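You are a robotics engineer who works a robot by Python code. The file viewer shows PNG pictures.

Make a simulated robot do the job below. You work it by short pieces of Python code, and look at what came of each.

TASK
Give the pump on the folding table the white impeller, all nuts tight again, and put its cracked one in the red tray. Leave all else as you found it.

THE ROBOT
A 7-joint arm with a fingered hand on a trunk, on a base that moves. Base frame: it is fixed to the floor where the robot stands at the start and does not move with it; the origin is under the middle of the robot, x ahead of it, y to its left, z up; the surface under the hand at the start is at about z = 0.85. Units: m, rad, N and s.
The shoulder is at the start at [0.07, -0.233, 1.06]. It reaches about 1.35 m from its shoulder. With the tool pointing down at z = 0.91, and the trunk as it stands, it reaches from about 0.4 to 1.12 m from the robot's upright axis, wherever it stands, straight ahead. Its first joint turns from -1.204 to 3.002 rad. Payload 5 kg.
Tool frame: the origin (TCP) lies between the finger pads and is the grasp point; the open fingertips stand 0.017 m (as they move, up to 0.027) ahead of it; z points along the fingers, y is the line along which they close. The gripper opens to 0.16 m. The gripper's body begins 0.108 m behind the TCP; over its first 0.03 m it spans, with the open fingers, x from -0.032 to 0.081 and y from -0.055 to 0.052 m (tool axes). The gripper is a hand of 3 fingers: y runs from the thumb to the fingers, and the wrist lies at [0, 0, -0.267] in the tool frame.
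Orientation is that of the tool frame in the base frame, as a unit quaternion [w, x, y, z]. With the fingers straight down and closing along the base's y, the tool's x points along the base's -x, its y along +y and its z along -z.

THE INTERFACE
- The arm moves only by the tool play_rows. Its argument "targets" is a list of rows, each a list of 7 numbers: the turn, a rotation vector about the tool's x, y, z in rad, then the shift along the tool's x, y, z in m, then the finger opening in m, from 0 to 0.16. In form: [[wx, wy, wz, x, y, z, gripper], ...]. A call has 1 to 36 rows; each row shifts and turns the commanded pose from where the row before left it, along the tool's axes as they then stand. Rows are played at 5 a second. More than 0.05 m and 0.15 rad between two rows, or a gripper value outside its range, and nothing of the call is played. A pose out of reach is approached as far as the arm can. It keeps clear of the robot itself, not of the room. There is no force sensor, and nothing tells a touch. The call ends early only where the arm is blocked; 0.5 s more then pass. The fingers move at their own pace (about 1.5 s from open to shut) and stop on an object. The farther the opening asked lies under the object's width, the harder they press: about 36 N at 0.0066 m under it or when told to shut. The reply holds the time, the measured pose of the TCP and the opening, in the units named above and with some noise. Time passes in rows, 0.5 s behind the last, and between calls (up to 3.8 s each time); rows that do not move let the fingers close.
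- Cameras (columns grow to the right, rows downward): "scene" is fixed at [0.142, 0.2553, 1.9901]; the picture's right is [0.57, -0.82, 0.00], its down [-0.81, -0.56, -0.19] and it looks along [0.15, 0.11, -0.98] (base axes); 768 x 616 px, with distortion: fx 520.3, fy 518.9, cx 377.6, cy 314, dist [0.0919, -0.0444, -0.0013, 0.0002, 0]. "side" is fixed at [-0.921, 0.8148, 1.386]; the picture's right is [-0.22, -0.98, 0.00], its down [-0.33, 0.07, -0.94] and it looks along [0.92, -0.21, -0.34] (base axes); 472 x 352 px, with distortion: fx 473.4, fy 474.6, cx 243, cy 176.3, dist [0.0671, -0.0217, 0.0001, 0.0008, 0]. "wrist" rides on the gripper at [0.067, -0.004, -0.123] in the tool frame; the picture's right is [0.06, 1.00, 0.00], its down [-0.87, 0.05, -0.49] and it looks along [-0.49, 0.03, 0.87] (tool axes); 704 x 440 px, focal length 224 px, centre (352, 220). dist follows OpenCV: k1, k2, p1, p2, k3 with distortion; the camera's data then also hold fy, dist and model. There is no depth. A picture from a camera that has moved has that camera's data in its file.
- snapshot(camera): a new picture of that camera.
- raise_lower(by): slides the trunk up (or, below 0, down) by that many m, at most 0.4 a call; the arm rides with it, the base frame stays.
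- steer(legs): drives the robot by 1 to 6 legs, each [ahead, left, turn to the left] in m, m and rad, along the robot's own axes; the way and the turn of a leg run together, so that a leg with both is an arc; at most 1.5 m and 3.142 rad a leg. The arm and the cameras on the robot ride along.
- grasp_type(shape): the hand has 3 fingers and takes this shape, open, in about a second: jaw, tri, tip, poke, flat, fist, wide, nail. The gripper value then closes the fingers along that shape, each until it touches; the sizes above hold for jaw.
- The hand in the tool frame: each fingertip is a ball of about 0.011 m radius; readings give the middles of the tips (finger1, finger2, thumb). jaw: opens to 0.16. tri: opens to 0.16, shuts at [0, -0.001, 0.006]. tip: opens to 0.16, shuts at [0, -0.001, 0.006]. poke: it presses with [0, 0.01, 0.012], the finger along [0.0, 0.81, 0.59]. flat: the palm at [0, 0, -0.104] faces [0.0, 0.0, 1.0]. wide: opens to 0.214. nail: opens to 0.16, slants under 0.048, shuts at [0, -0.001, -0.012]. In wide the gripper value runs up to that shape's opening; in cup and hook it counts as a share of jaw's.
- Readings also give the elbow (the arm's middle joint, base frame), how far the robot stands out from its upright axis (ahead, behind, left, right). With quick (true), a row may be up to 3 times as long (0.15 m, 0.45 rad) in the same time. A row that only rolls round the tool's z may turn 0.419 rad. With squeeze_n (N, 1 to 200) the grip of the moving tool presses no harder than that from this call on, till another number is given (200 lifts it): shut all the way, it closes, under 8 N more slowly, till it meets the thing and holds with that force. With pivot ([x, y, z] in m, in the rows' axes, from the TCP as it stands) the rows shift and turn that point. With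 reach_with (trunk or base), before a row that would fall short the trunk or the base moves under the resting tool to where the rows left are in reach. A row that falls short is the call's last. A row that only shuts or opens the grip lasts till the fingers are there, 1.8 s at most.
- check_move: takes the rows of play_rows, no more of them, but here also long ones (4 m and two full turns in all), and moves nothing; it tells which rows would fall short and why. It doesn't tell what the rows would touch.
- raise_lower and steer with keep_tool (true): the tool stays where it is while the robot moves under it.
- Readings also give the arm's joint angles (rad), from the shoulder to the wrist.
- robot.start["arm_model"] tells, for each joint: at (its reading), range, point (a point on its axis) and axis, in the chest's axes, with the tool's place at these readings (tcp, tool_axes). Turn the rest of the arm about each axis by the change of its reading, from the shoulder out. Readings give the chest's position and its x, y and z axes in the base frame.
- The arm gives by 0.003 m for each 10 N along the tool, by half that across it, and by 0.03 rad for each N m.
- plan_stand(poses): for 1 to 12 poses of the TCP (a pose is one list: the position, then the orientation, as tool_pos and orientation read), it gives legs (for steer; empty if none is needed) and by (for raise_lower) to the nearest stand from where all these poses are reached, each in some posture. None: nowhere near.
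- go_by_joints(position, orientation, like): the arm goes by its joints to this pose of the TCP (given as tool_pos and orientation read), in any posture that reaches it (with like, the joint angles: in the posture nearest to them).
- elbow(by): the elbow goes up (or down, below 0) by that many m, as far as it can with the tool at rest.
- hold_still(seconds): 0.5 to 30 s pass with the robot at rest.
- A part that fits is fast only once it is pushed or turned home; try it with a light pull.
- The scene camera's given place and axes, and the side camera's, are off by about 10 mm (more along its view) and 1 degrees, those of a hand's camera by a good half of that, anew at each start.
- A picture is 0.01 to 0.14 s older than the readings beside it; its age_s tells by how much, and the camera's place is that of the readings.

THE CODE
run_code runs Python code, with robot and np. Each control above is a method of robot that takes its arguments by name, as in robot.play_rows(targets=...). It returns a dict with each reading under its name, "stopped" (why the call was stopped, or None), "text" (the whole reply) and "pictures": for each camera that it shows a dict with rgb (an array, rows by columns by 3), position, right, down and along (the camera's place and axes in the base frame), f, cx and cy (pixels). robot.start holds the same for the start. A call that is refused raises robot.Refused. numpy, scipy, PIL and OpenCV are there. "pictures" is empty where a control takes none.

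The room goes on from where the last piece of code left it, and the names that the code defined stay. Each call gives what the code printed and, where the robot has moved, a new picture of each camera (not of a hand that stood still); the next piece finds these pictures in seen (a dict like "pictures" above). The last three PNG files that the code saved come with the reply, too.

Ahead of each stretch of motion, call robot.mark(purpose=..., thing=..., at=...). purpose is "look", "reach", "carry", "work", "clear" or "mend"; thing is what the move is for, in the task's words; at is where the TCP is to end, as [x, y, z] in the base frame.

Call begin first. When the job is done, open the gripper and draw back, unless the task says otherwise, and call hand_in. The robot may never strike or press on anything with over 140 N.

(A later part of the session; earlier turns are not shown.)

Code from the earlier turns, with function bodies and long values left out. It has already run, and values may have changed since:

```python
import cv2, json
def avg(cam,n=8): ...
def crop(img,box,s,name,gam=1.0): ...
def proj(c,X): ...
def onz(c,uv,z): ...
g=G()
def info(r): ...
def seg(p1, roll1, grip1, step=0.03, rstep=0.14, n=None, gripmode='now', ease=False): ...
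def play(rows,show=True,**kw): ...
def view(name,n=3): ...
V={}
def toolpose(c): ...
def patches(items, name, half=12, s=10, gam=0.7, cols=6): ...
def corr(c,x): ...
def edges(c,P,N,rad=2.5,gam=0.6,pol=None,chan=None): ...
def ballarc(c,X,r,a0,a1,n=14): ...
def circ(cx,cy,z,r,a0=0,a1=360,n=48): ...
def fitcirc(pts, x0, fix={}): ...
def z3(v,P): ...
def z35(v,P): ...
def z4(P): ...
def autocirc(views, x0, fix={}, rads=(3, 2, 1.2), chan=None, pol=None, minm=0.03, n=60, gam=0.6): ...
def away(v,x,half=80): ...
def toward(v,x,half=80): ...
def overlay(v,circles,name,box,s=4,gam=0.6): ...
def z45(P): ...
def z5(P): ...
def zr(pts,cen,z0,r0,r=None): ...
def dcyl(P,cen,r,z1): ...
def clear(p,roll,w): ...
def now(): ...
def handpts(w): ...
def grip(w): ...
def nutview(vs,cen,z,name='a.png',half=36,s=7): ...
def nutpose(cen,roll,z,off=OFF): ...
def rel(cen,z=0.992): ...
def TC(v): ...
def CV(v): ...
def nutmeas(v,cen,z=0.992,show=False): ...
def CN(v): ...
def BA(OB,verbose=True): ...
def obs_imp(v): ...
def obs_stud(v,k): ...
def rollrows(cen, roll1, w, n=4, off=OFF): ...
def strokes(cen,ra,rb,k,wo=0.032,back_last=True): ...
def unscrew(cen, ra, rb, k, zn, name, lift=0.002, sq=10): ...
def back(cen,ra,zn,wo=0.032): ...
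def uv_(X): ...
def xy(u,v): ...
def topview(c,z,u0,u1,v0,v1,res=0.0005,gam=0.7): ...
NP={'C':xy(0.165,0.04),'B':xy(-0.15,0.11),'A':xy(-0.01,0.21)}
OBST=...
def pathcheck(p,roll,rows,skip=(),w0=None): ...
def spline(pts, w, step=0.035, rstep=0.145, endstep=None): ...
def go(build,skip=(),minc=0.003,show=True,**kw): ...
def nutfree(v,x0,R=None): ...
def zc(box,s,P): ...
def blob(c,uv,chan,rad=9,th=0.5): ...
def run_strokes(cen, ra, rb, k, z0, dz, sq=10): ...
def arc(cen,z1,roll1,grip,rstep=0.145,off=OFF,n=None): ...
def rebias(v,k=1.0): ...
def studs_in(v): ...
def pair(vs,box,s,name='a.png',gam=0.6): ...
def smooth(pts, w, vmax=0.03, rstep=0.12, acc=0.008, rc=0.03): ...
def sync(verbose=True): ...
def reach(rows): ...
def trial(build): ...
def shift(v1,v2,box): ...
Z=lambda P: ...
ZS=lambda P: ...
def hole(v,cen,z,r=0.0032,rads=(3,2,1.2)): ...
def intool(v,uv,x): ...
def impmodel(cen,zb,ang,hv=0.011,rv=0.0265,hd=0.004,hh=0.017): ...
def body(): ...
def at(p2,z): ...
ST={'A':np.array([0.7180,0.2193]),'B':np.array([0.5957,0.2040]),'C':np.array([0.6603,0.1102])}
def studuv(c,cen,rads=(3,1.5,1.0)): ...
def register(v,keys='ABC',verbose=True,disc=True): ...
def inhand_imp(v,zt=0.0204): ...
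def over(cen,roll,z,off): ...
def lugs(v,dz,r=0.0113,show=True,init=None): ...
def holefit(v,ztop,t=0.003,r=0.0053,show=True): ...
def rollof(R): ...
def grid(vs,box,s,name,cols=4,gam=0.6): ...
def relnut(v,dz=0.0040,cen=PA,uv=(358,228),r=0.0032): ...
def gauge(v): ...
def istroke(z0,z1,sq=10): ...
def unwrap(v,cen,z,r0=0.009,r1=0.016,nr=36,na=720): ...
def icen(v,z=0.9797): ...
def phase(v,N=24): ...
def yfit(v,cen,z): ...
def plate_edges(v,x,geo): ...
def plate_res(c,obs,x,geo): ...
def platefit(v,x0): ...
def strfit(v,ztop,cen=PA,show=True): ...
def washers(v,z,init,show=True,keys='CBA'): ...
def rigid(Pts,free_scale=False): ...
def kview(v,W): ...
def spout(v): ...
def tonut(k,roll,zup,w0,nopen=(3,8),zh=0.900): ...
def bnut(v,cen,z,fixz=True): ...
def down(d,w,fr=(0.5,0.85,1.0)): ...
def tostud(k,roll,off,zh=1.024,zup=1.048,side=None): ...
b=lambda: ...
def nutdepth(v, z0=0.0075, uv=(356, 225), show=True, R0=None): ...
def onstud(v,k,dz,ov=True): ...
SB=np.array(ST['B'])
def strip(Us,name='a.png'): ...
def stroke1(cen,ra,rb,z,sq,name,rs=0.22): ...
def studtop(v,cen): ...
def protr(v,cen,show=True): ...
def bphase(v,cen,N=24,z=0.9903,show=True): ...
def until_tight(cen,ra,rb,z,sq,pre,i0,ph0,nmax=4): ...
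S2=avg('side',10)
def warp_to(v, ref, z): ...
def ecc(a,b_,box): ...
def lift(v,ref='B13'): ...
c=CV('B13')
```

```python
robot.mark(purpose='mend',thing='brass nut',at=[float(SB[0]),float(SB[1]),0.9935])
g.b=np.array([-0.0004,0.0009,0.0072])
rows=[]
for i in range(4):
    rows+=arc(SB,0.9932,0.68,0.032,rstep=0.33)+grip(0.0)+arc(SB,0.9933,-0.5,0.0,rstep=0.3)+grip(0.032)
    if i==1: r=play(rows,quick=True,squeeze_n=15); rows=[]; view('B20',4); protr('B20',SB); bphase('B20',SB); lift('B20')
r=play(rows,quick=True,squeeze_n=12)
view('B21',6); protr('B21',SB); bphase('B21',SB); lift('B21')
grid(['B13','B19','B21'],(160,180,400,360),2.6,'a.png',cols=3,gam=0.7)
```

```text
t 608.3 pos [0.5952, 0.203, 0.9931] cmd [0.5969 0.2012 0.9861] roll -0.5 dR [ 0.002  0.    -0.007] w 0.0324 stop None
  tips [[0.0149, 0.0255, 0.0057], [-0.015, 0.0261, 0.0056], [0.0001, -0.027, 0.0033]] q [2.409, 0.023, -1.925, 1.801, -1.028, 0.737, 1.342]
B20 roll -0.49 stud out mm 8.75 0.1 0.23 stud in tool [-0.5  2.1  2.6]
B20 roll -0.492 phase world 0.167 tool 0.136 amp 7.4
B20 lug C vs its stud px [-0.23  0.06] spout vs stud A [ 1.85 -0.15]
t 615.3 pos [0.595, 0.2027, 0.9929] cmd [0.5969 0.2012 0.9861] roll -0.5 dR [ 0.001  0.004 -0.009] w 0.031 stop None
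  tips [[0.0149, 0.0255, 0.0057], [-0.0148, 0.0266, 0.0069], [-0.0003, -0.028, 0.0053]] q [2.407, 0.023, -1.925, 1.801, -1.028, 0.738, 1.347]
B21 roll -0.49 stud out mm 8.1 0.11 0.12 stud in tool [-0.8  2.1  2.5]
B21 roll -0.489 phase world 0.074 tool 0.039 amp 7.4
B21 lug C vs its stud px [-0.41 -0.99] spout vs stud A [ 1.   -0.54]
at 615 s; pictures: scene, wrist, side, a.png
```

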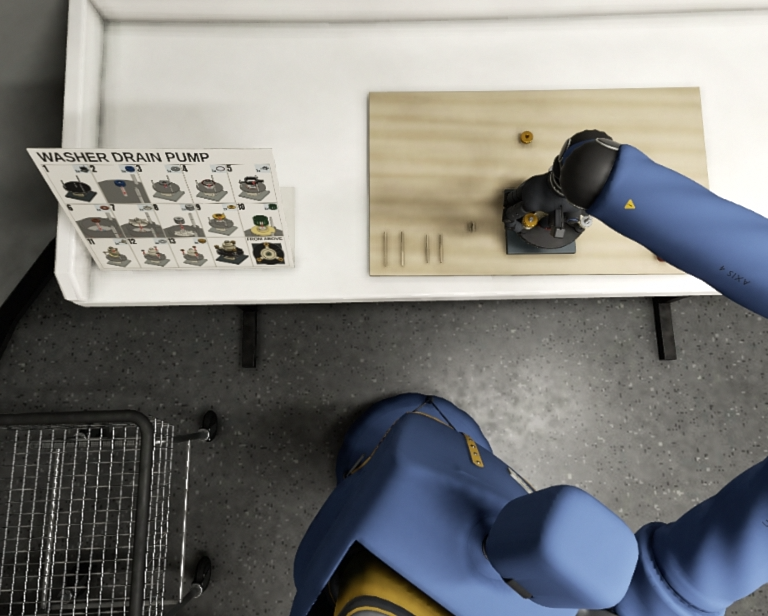

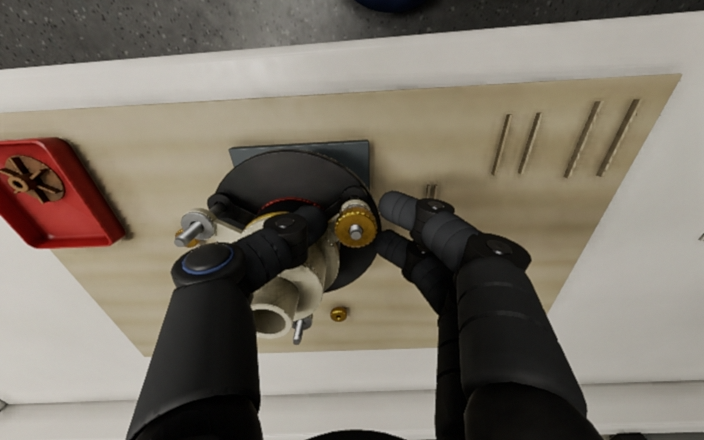

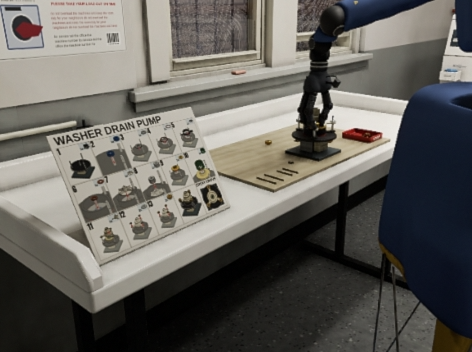

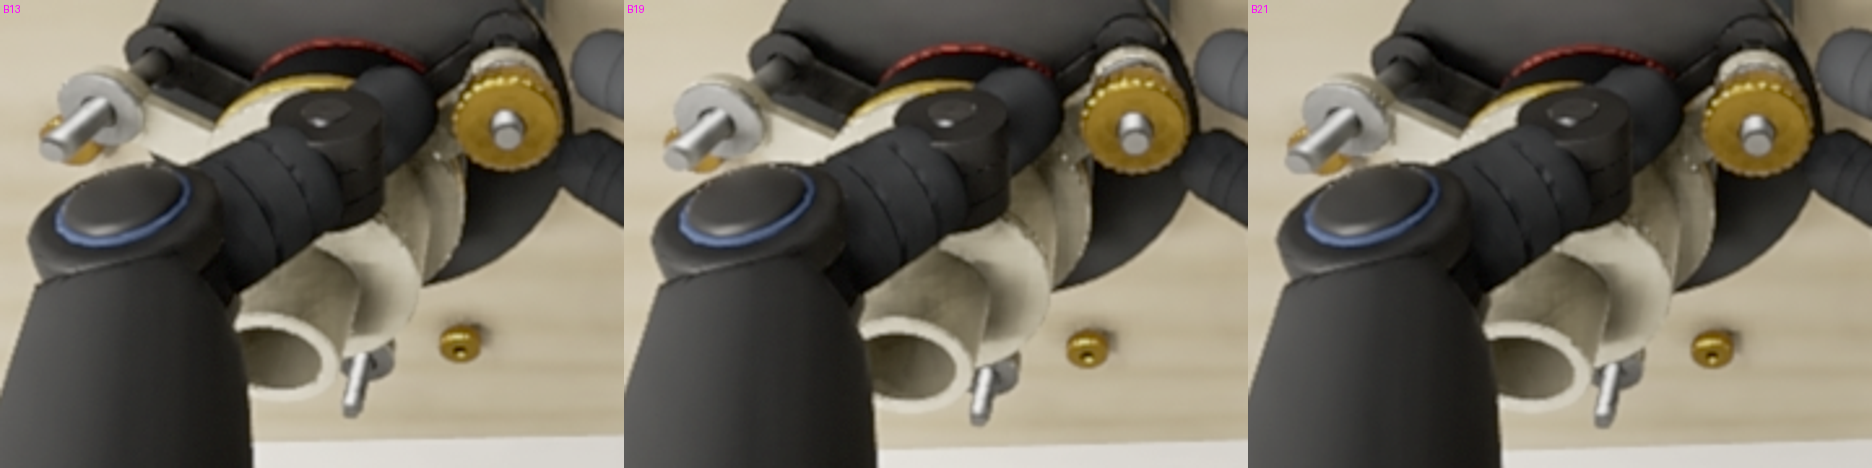

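```python
OBST['nB']=(SB,0.0135,0.9908)
robot.mark(purpose='reach',thing='second brass nut',at=[float(NP['A'][0]),float(NP['A'][1]),0.881])
g.b=np.array([-0.0004,0.0005,0.0070])
def tonut(k,roll,zup,w0,zh=0.901,side=(0,0)):
    p0=g.p.copy(); r0=g.roll; cur=p0[:2]+g.b[:2]; N=np.array(NP[k])
    rows=smooth([(np.r_[p0[:2],zup-g.b[2]],r0),(at(cur+(N-cur)*0.65+side,zup-0.008),r0+(roll-r0)*0.65),(nutpose(N,roll,0.96),roll),(nutpose(N,roll,zh),roll)],w0,vmax=0.033,rstep=0.14,acc=0.008)
    for i,row in enumerate(rows): row[6]=w0 if i<5 else 0.036
    g.grip=0.036
    return rows
b=lambda: tonut('A',-0.75,1.062,0.032,side=np.array([-0.005,0.015]))
rows=trial(b); ok,t=reach(rows); print(len(rows),ok,t,pathcheck(g.p,g.roll,rows,skip=('nB','B','lugB')))
if ok:
    r=go(b,skip=('nB','B','lugB'),minc=0.002); view('A0',4); rebias('A0'); x,y,d=bnut('A0',NP['A'],0.8725)
    p1=g.p.copy(); sync(); ps=g.p.copy(); g.p=p1
    patches([(CV('A0'),proj(CV('A0'),x[:3])[0],'A0',np.vstack([proj(CV('A0'),circ(*x,n=16)),proj(CV('A0'),circ(*y,n=30))]))],'a.png',half=30,s=12)
```

```text
16 True every row is in reach
fingertips at the last pose, as now bent (base frame): [[0.786, 0.313, 0.895], [0.809, 0.333, 0.894], [0.834, 0.283, 0.896]] (np.float64(0.0021), 'dome', 0)
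rows 16 clearance (np.float64(0.0021), 'dome', 0)
t 619.5 pos [0.8148, 0.3043, 0.9011] cmd [0.8156 0.3058 0.894 ] roll -0.75 dR [ 0.     0.004 -0.009] w 0.0346 stop None
  tips [[0.0151, 0.028, 0.0064], [-0.0149, 0.0284, 0.0076], [0.0, -0.0301, 0.0048]] q [2.176, -0.307, -2.208, 1.117, -1.042, 0.867, 0.731]
bias mm [-0.2 -1.7  6.5] tilt [ 0.0005  0.0049 -0.009 ]
A0 hole [0.814  0.3089 0.8725 0.0043] 0.34 27 in tool [-2.2  4.4 28. ] | rim [0.8134 0.3087] 0.15 26 in tool [-1.7  4.6 28. ]
sync [0.815  0.304  0.9009] was [0.8156 0.3058 0.894 ]
at 619 s; pictures: scene, wrist, side, a.png
```

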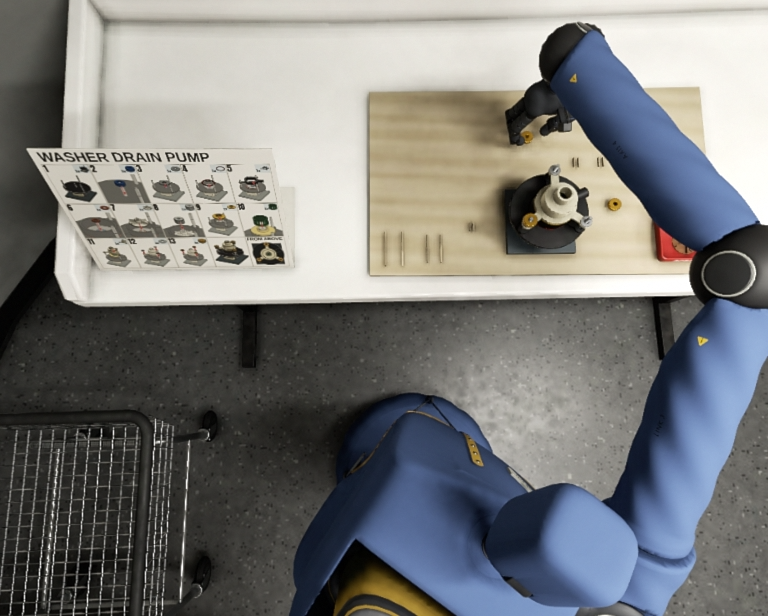

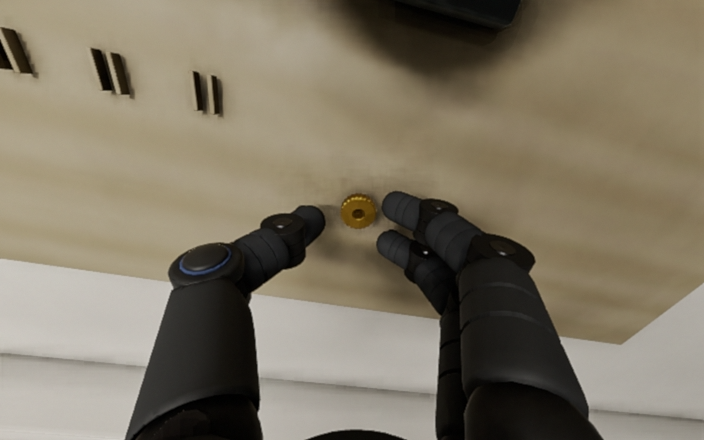

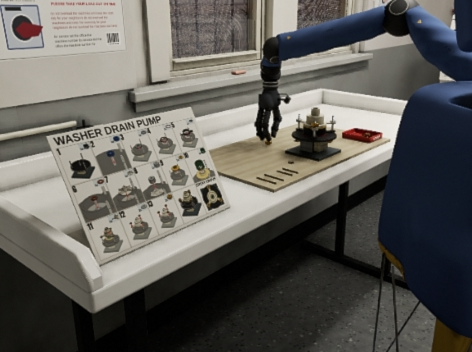

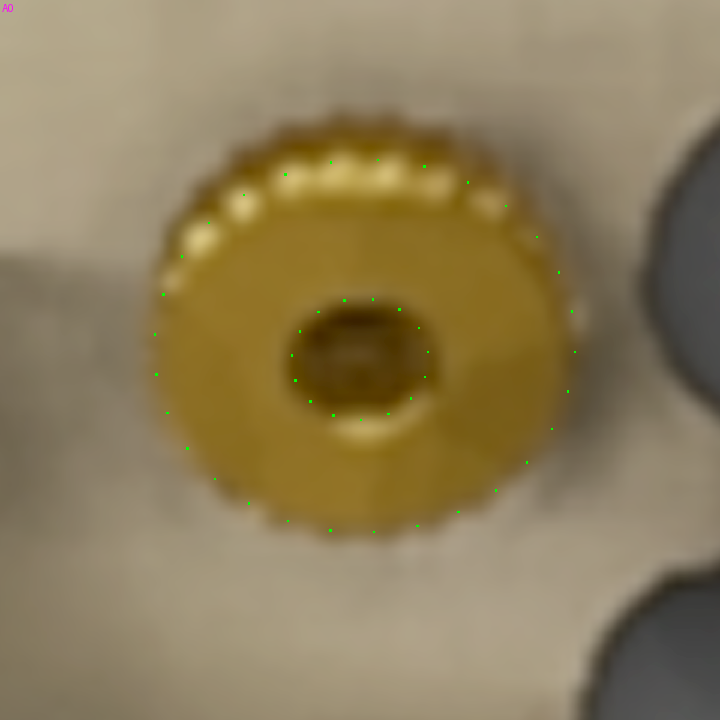

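```python
NA=x[:2].copy()
r=play(down([-0.0022,0.0021,0.0197],0.036))
view('A1',4); x,y,d=bnut('A1',NA,0.8725)
if abs(d[0])<0.0016 and abs(d[1]-0.0022)<0.0018 and d[2]<0.0095:
    robot.mark(purpose='carry',thing='second brass nut',at=[float(ST['A'][0]),float(ST['A'][1]),1.0])
    r=play(grip(0.0),squeeze_n=11)
    view('A2',4); x,y,d=bnut('A2',NA,0.8725); nutdepth('A2',TC('A2')[0][2]-0.8725)
    r=play(seg(g.p+[0,0,0.003],g.roll,0.0,n=1)+seg(g.p+[0,0,0.010],g.roll,0.0,n=1))
    view('A3',5); print(shift('A2','A3',(345,212,368,238))); nutdepth('A3',0.008)
    grid(['A1','A2','A3'],(325,195,390,255),9.5,'a.png',cols=3,gam=0.7)
```

```text
t 620.5 pos [0.8171, 0.3079, 0.8804] cmd [0.8158 0.3089 0.8743] roll -0.75 dR [ 0.     0.004 -0.009] w 0.0346 stop None
  tips [[0.0151, 0.028, 0.0064], [-0.0149, 0.0284, 0.0076], [0.0, -0.0301, 0.0048]] q [2.152, -0.309, -2.206, 1.119, -1.035, 0.841, 0.738]
A1 hole [0.8136 0.3102 0.8725 0.0045] 0.38 28 in tool [-0.1  3.7  8.5] | rim [0.8132 0.3097] 0.13 26 in tool [0.6 3.6 8.5]
t 621.8 pos [0.817, 0.308, 0.8804] cmd [0.8158 0.3089 0.8743] roll -0.75 dR [ 0.     0.004 -0.009] w 0.0169 stop None
  tips [[0.0148, 0.0207, 0.0059], [-0.0148, 0.0185, 0.0059], [0.0001, -0.0185, 0.0047]] q [2.152, -0.309, -2.206, 1.119, -1.035, 0.841, 0.738]
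A2 hole [0.8138 0.31   0.8725 0.0042] 0.31 26 in tool [-0.   3.3  8.5] | rim [0.813  0.3099] 0.37 24 in tool [0.6 3.7 8.5]
A2 TCP z 0.881 uv [357.45 224.42] r hole 4.18 r far,near [12.8 13.5] mean 13.15
t 622.7 pos [0.8154, 0.3063, 0.8949] cmd [0.8158 0.3089 0.8873] roll -0.75 dR [ 0.     0.004 -0.009] w 0.017 stop None
  tips [[0.0148, 0.0207, 0.0059], [-0.0148, 0.0185, 0.0059], [0.0001, -0.0185, 0.0047]] q [2.168, -0.309, -2.204, 1.115, -1.044, 0.857, 0.731]
(array([0.01, 0.02]), 0.992)
A3 TCP z 0.8947 uv [357.05 224.9 ] r hole 3.97 r far,near [12.52 13.86] mean 13.19
at 623 s; pictures: scene, wrist, side, a.png
```

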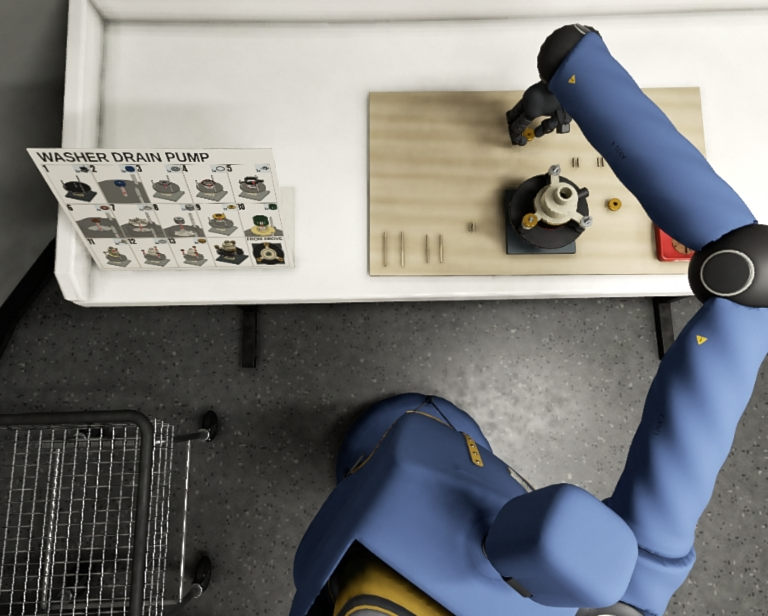

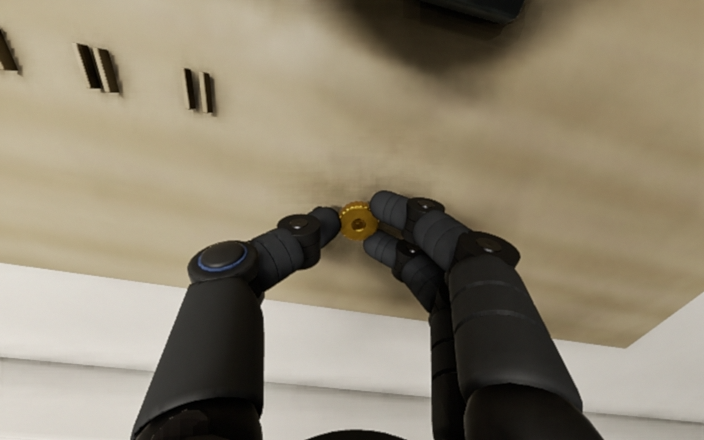

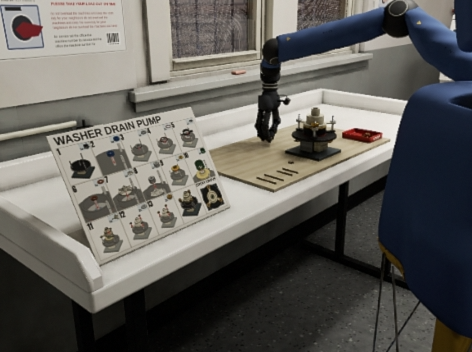

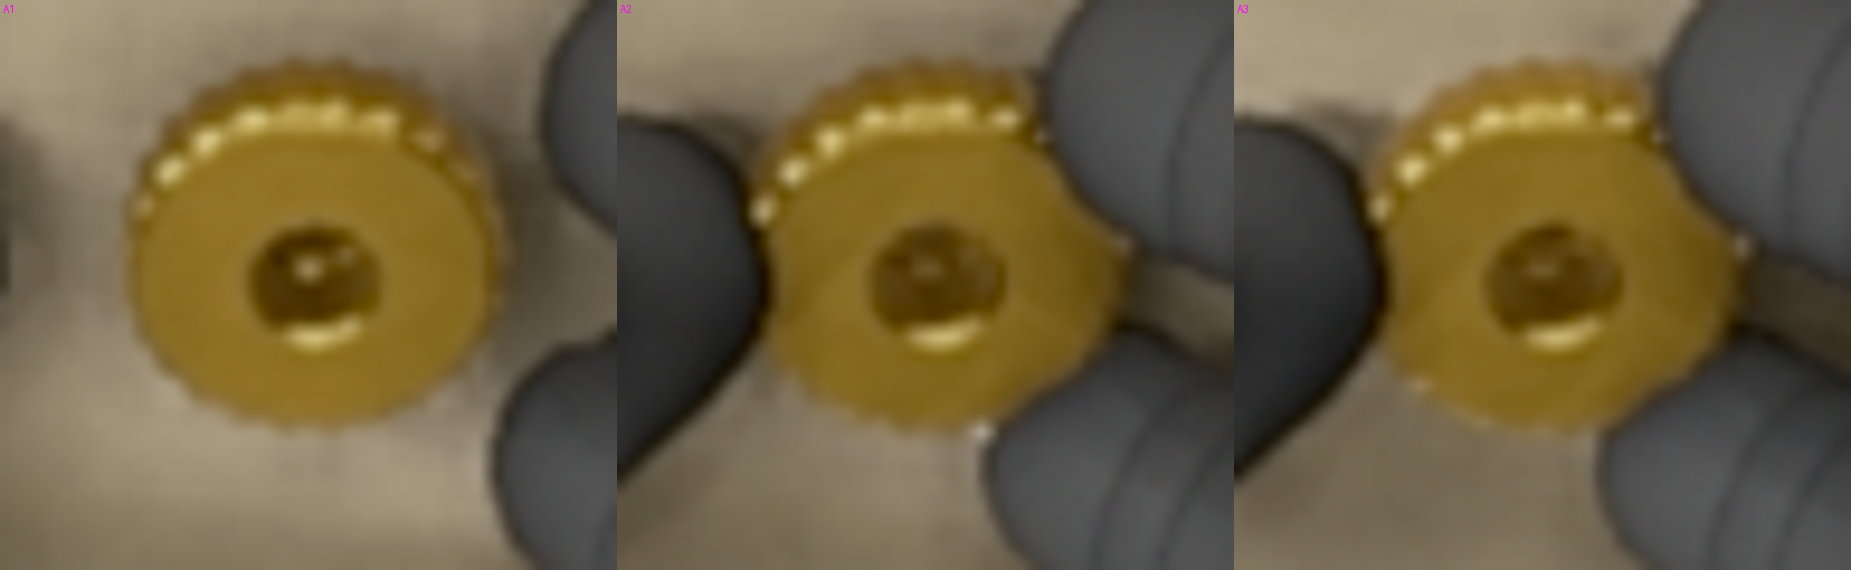

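```python
OBST.pop('nutA',None); SA=np.array(ST['A'])
NO=np.array([0.0002,0.0038]); g.b=np.array([0.0,-0.0005,0.0066])
b=lambda: tostud('A',-1.03,NO,zh=1.0245,zup=1.047,side=np.array([0.012,0.008]))
rows=trial(b); ok,t=reach(rows); print(len(rows),ok,t,pathcheck(g.p,g.roll,rows))
if ok:
    r=go(b); view('A4',8); rebias('A4'); register('A4',keys='BC')
    print(shift('A3','A4',(347,212,370,238)))
    def onstud(v,k,dz,uv=(358,224.7),ov=True):
        p,R=TC(v); p=p+V[v].get('shift',0); c=CV(v)
        x,e,n=autocirc([(c,0,360)],[*onz(c,uv,p[2]-dz),0.0046],fix={2:p[2]-dz,3:0.0046},pol=1,n=28,minm=0.02,rads=(2,1.5,1.2))
        S=np.array(ST[k]); print(v,'TCP',p.round(4),'hole uv',proj(c,x[:3])[0].round(2),'off stud, tool mm',(R.T@np.r_[x[:2]-S,0]*1000)[:2].round(2))
        if ov: overlay(v,[[*S,0.9975,0.004],[*S,0.978,0.011],[*S,0.978,0.004],[*S,x[2],0.0046],[*S,x[2],0.0133]],'a.png',(320,175,395,255),12,0.8)
        return x
    onstud('A4','A',0.0083)
    pair(['A4'],(200,80,520,330),4,'b.png',0.7)
```

```text
14 True every row is in reach
fingertips at the last pose, as now bent (base frame): [[0.695, 0.214, 1.019], [0.712, 0.239, 1.019], [0.736, 0.207, 1.02]] (np.float64(0.012), 'dome', 13)
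rows 14 clearance (np.float64(0.012), 'dome', 13)
t 626.5 pos [0.7206, 0.218, 1.0253] cmd [0.7212 0.2181 1.0179] roll -1.03 dR [-0.007  0.005 -0.008] w 0.0169 stop None
  tips [[0.0148, 0.0207, 0.0059], [-0.0148, 0.0185, 0.0059], [0.0001, -0.0185, 0.0047]] q [2.416, -0.094, -2.101, 1.471, -1.038, 0.892, 0.557]
bias mm [-0.4 -1.2  7.3] tilt [-0.0064  0.0036 -0.0076]
A4 shift [-1.42  0.27 -0.09] ['B'] 75 res [-0.2 -0.3  0.6 -1.4]
(array([-0.4,  0.1]), 0.945)
A4 TCP [0.7194 0.2172 1.0251] hole uv [358.19 224.55] off stud, tool mm [1.23 1.27]
at 626 s; pictures: scene, wrist, side, a.png, b.png
```

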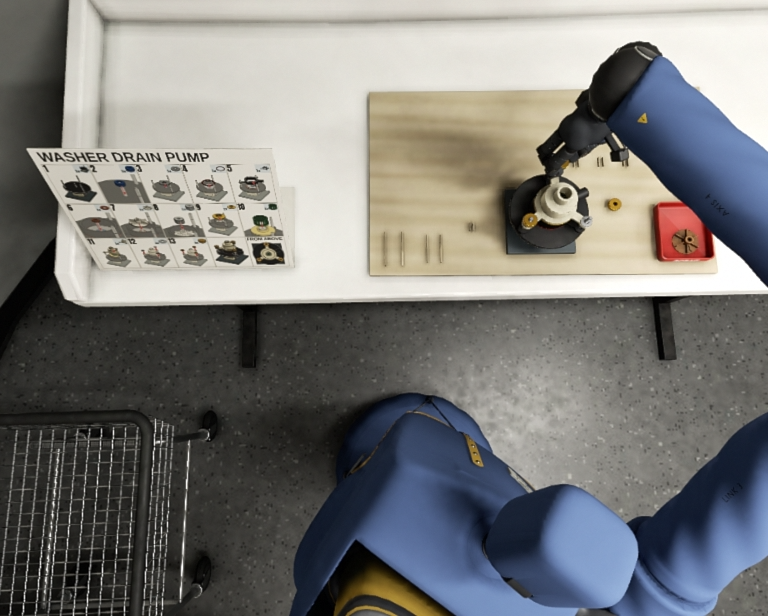

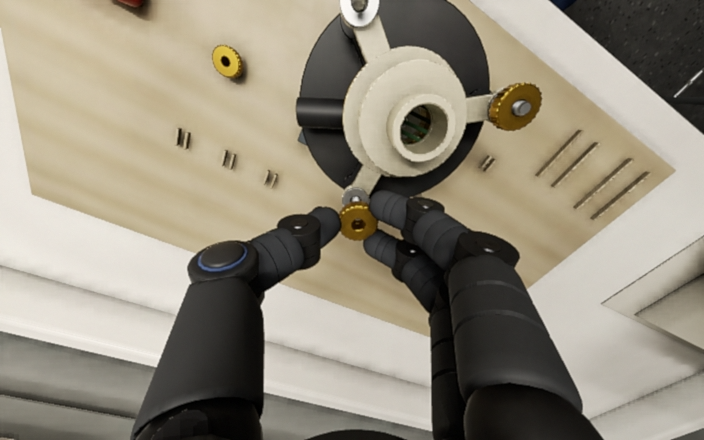

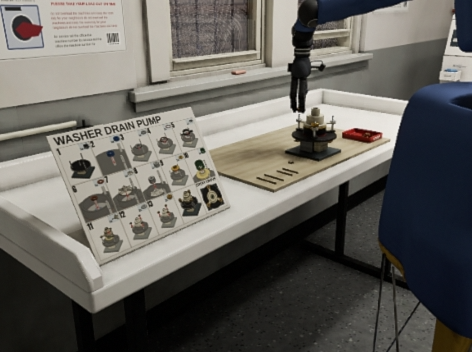

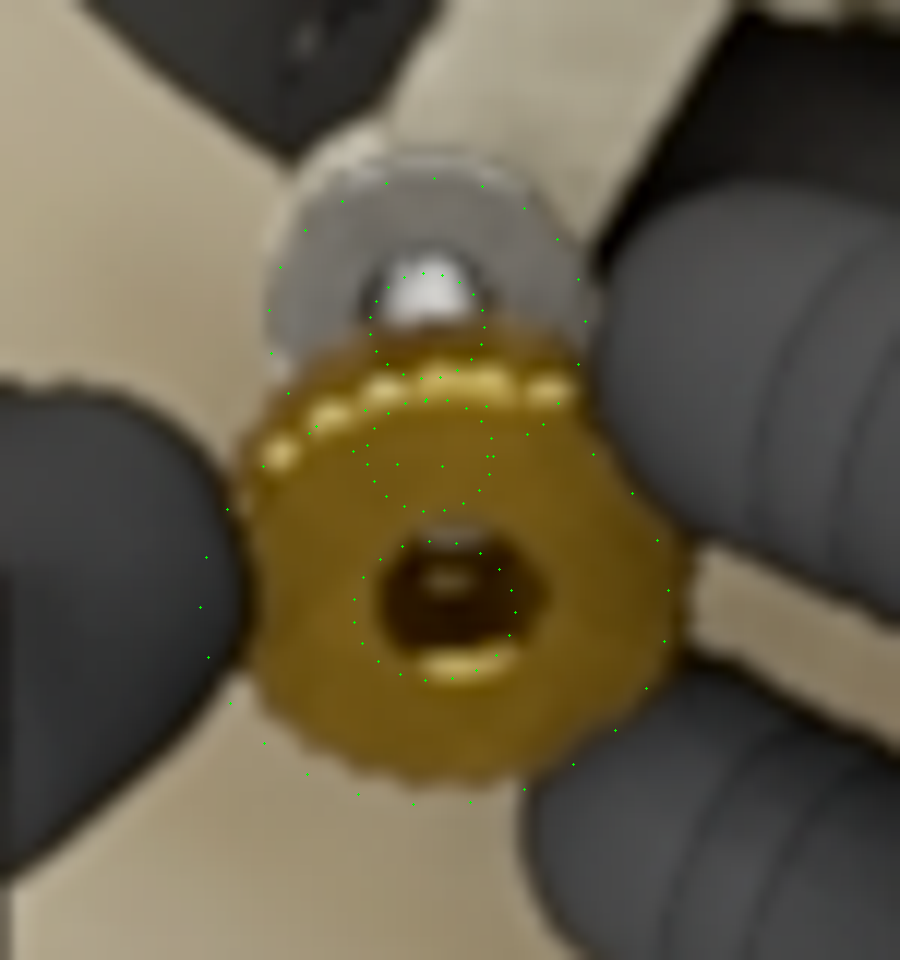

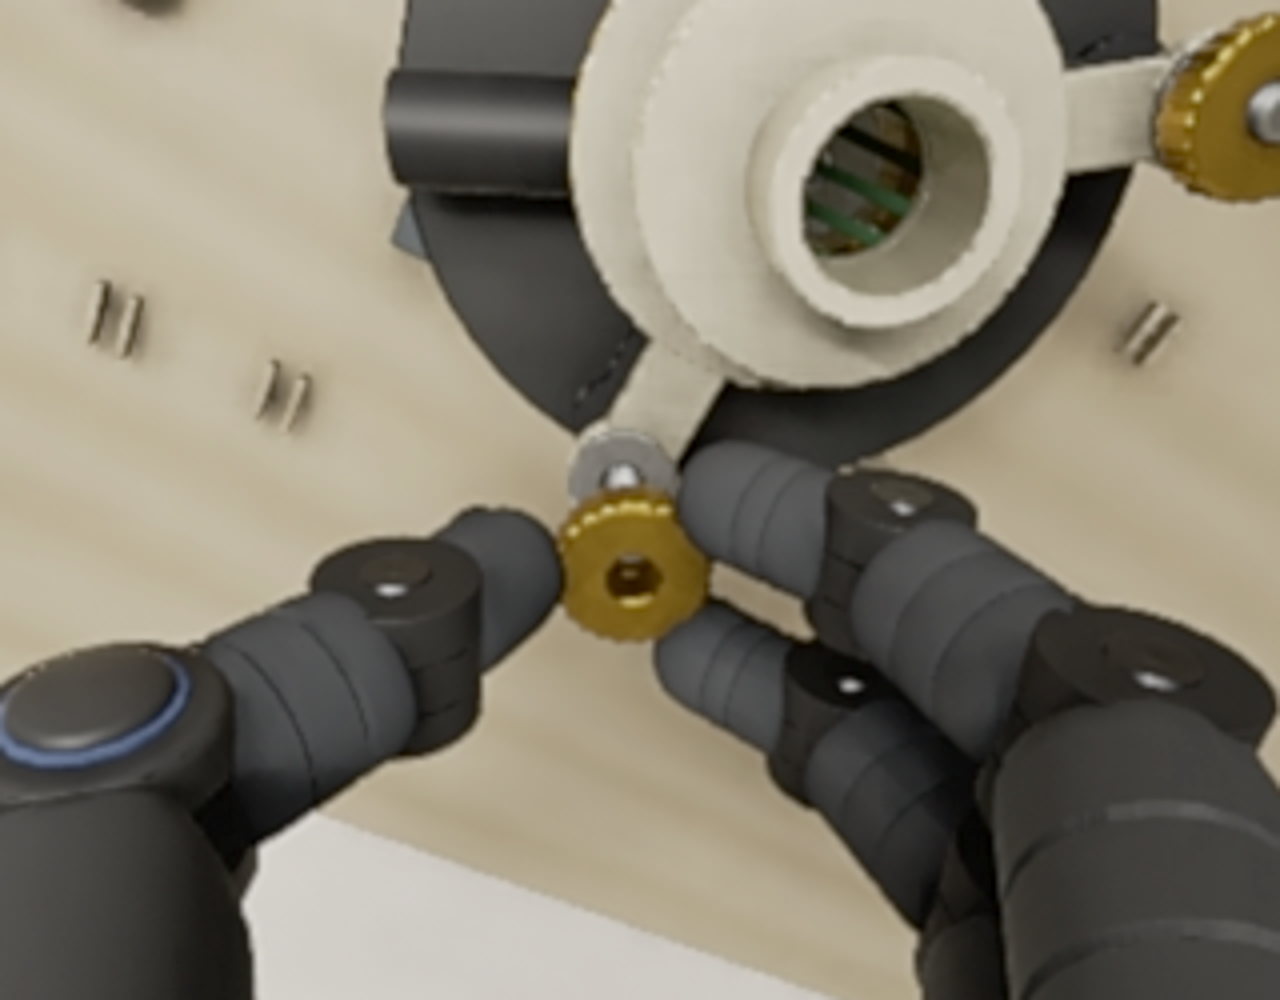

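```python
robot.mark(purpose='carry',thing='second brass nut',at=[0.7205,0.2175,1.0013])
r=play(down([0,-0.0013,0.0053],0.0,(0.6,1.0)))
view('A5',4); print(TC('A5')[0])
try: register('A5','BC')
except Exception as e: print(e)
onstud('A5','A',0.0083)
grid(['A4','A5'],(320,175,395,255),10,'b.png',2,0.8)
```

```text
t 627.2 pos [0.7212, 0.2173, 1.0205] cmd [0.7224 0.2175 1.0126] roll -1.03 dR [-0.007  0.005 -0.008] w 0.0169 stop None
  tips [[0.0148, 0.0207, 0.0059], [-0.0148, 0.0185, 0.0059], [0.0001, -0.0185, 0.0047]] q [2.409, -0.093, -2.101, 1.477, -1.037, 0.883, 0.56]
[0.7211 0.217  1.0199]
A5 shift [-0.59 -0.57 -0.29] ['B'] 72 res [-0.2 -0.6  0.2 -1.4]
A5 TCP [0.7205 0.2164 1.0196] hole uv [358.31 224.72] off stud, tool mm [1.18 0.06]
at 627 s; pictures: scene, wrist, side, a.png, b.png
```

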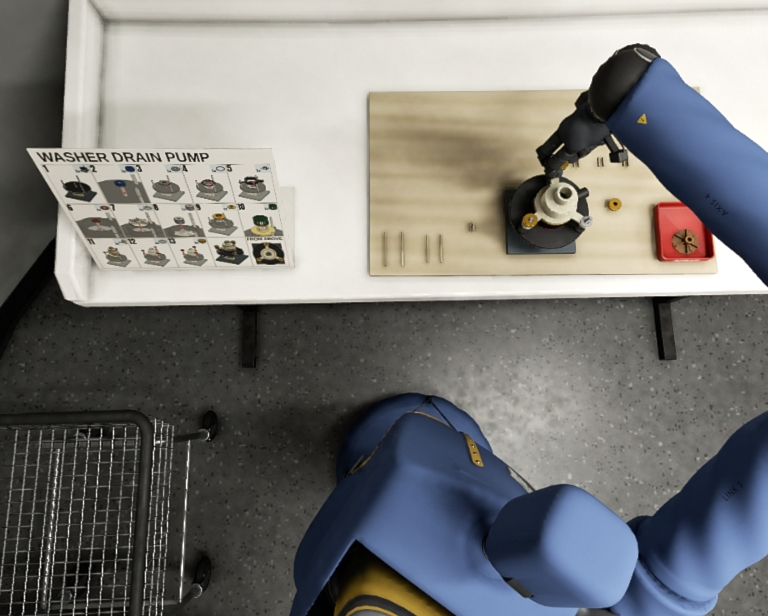

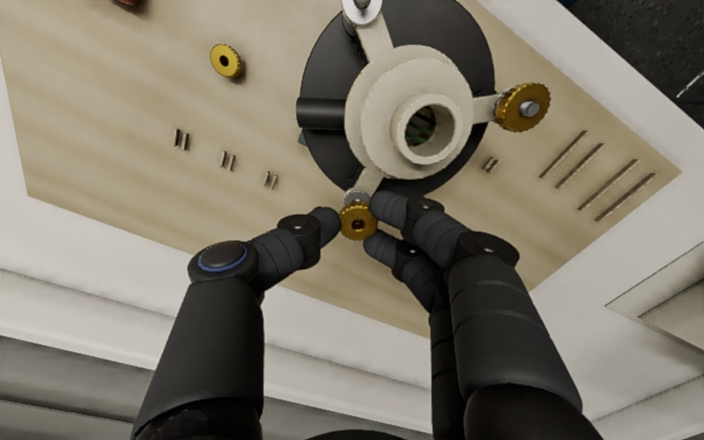

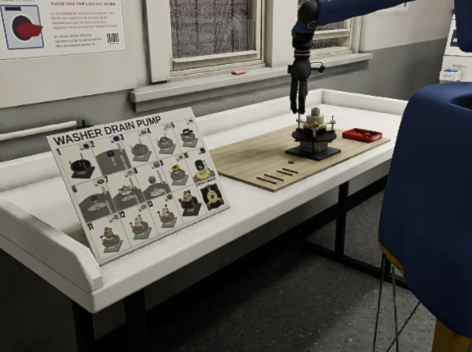

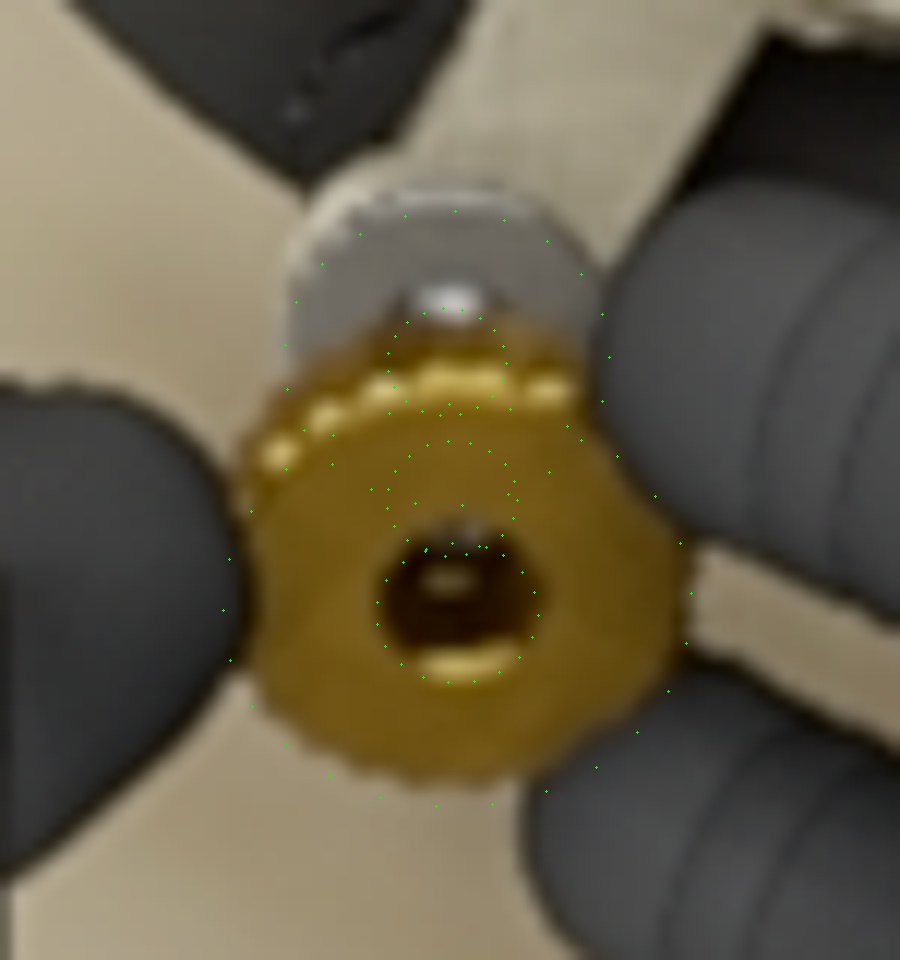

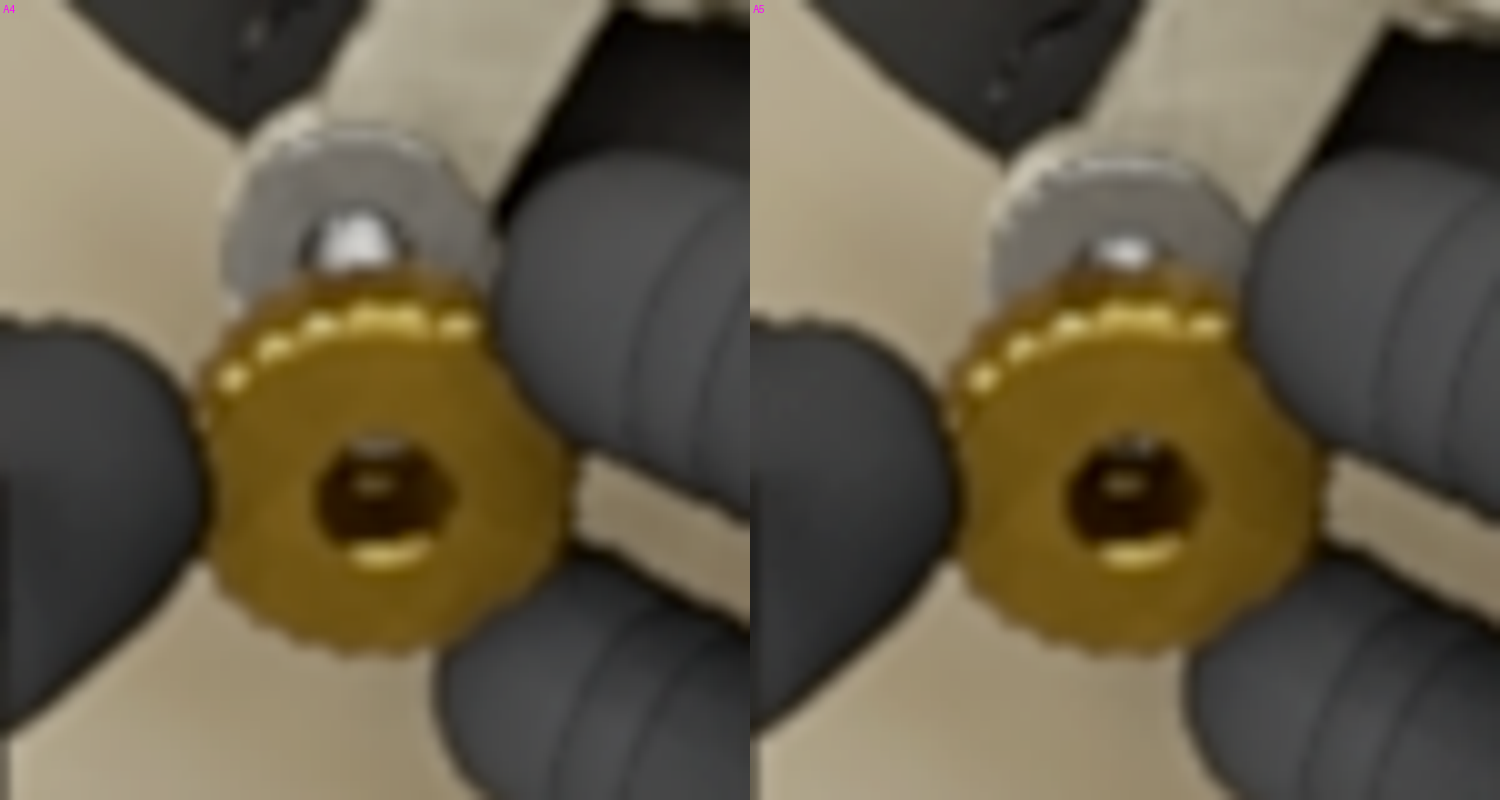

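```python
r=play(down([0,0,0.0055],0.0,(0.3,0.55,0.8,1.0)))
view('A6',4); print(TC('A6')[0], 'cmd+b', g.p+g.b)
onstud('A6','A',0.0083,ov=False)
grid(['A5','A6'],(320,175,395,255),10,'b.png',2,0.8)
```

```text
t 628.2 pos [0.7218, 0.2166, 1.0175] cmd [0.7224 0.2175 1.0071] roll -1.03 dR [-0.005  0.004 -0.008] w 0.0171 stop None
  tips [[0.0148, 0.0207, 0.0059], [-0.015, 0.0177, 0.006], [0.0001, -0.0185, 0.0047]] q [2.403, -0.093, -2.101, 1.478, -1.035, 0.878, 0.562]
[0.7219 0.2161 1.0176] cmd+b [0.7219 0.2163 1.0144]
A6 TCP [0.7219 0.2161 1.0176] hole uv [358.14 224.51] off stud, tool mm [ 0.83 -1.42]
at 628 s; pictures: scene, wrist, side, b.png
```

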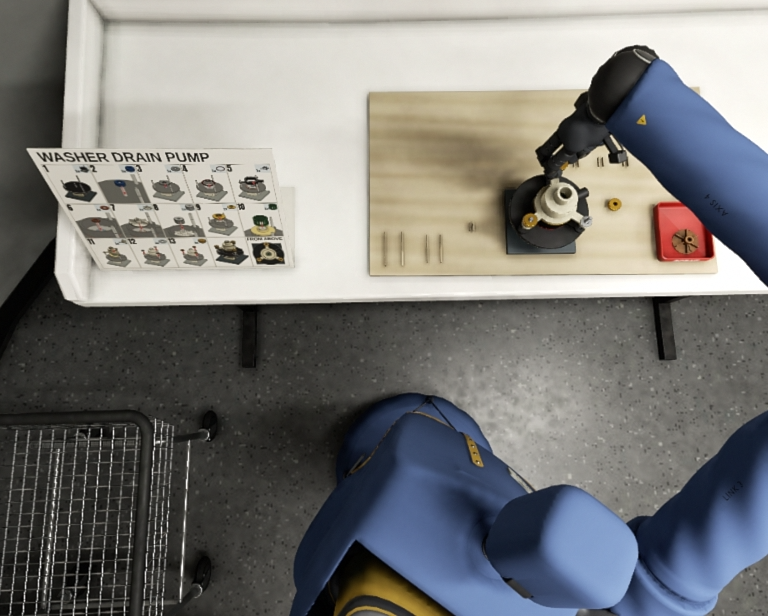

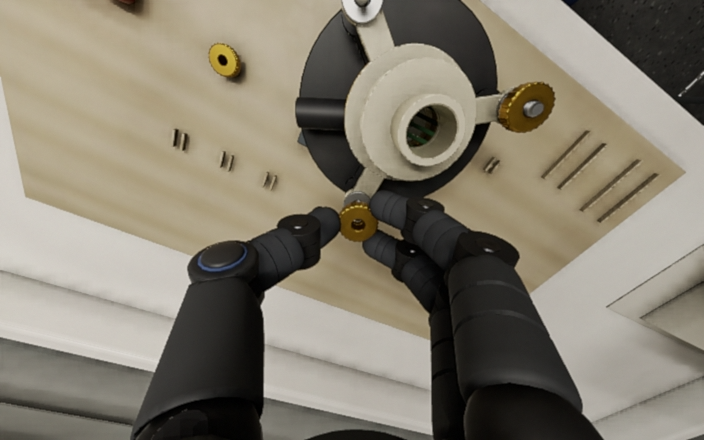

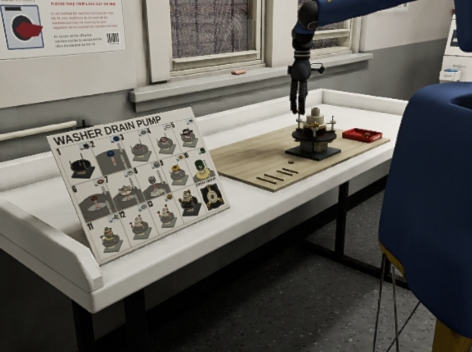

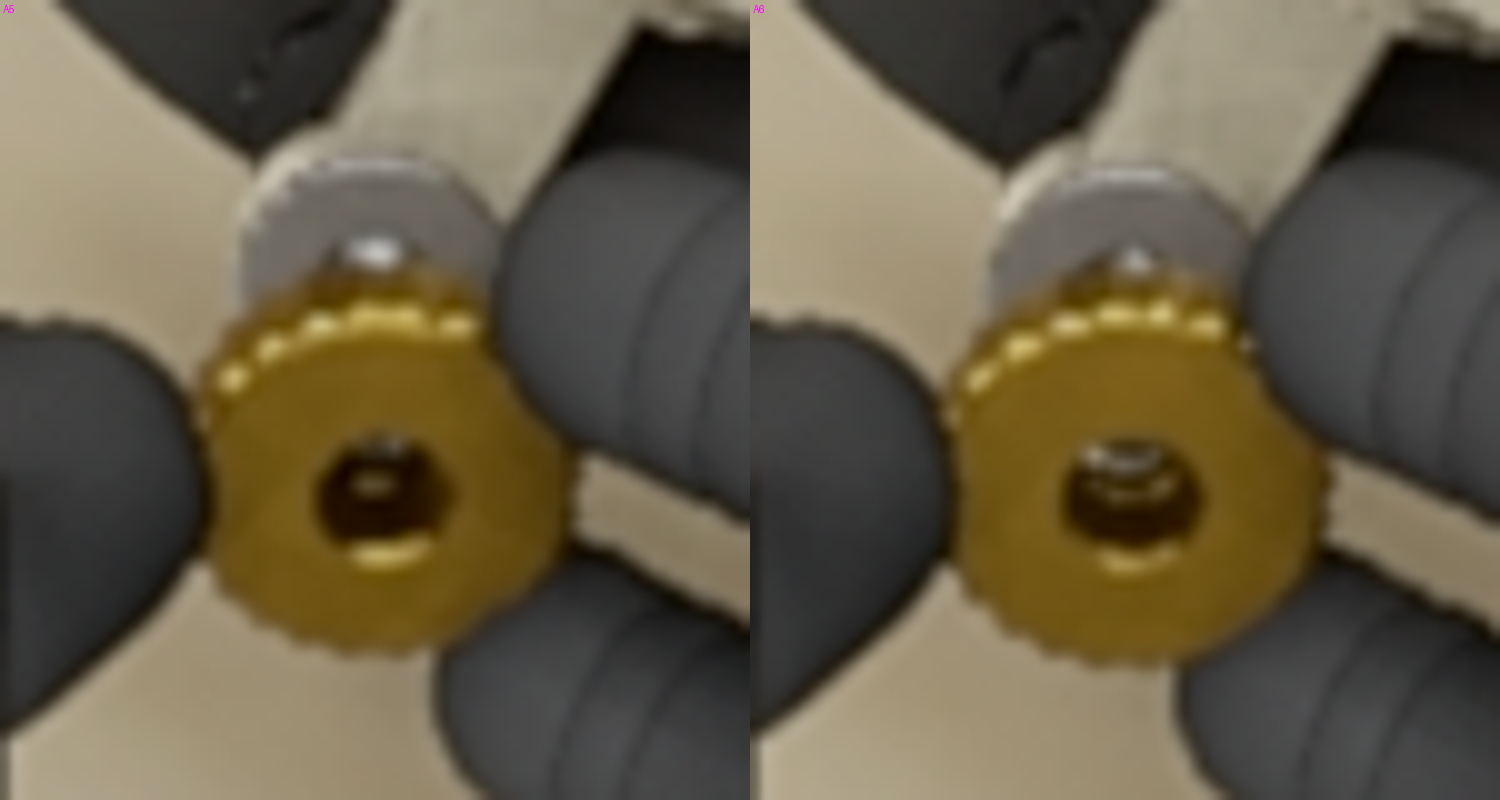

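```python
robot.mark(purpose='mend',thing='second brass nut',at=[0.7213,0.2155,1.014])
rows=down([-0.0002,0,-0.003],0.0,(0.7,1.0))+down([-0.0009,0.0001,0],0.0,(1.0,1.0))+down([0,0,0.003],0.0,(0.4,0.75,1.0))
r=play(rows)
view('A7',4); print(TC('A7')[0], 'cmd+b', g.p+g.b)
onstud('A7','A',0.0083,ov=False)
grid(['A5','A6','A7'],(320,175,395,255),7,'b.png',3,0.8)
```

```text
t 629.7 pos [0.7223, 0.2176, 1.0153] cmd [0.7228 0.2185 1.0071] roll -1.03 dR [-0.007  0.005 -0.008] w 0.0165 stop None
  tips [[0.0148, 0.0207, 0.0059], [-0.015, 0.0177, 0.006], [0.0002, -0.0196, 0.0048]] q [2.4, -0.093, -2.1, 1.478, -1.035, 0.874, 0.562]
[0.7228 0.2175 1.0153] cmd+b [0.7224 0.2173 1.0144]
A7 TCP [0.7228 0.2175 1.0153] hole uv [357.98 224.27] off stud, tool mm [-0.59 -1.63]
at 630 s; pictures: scene, wrist, side, b.png
```

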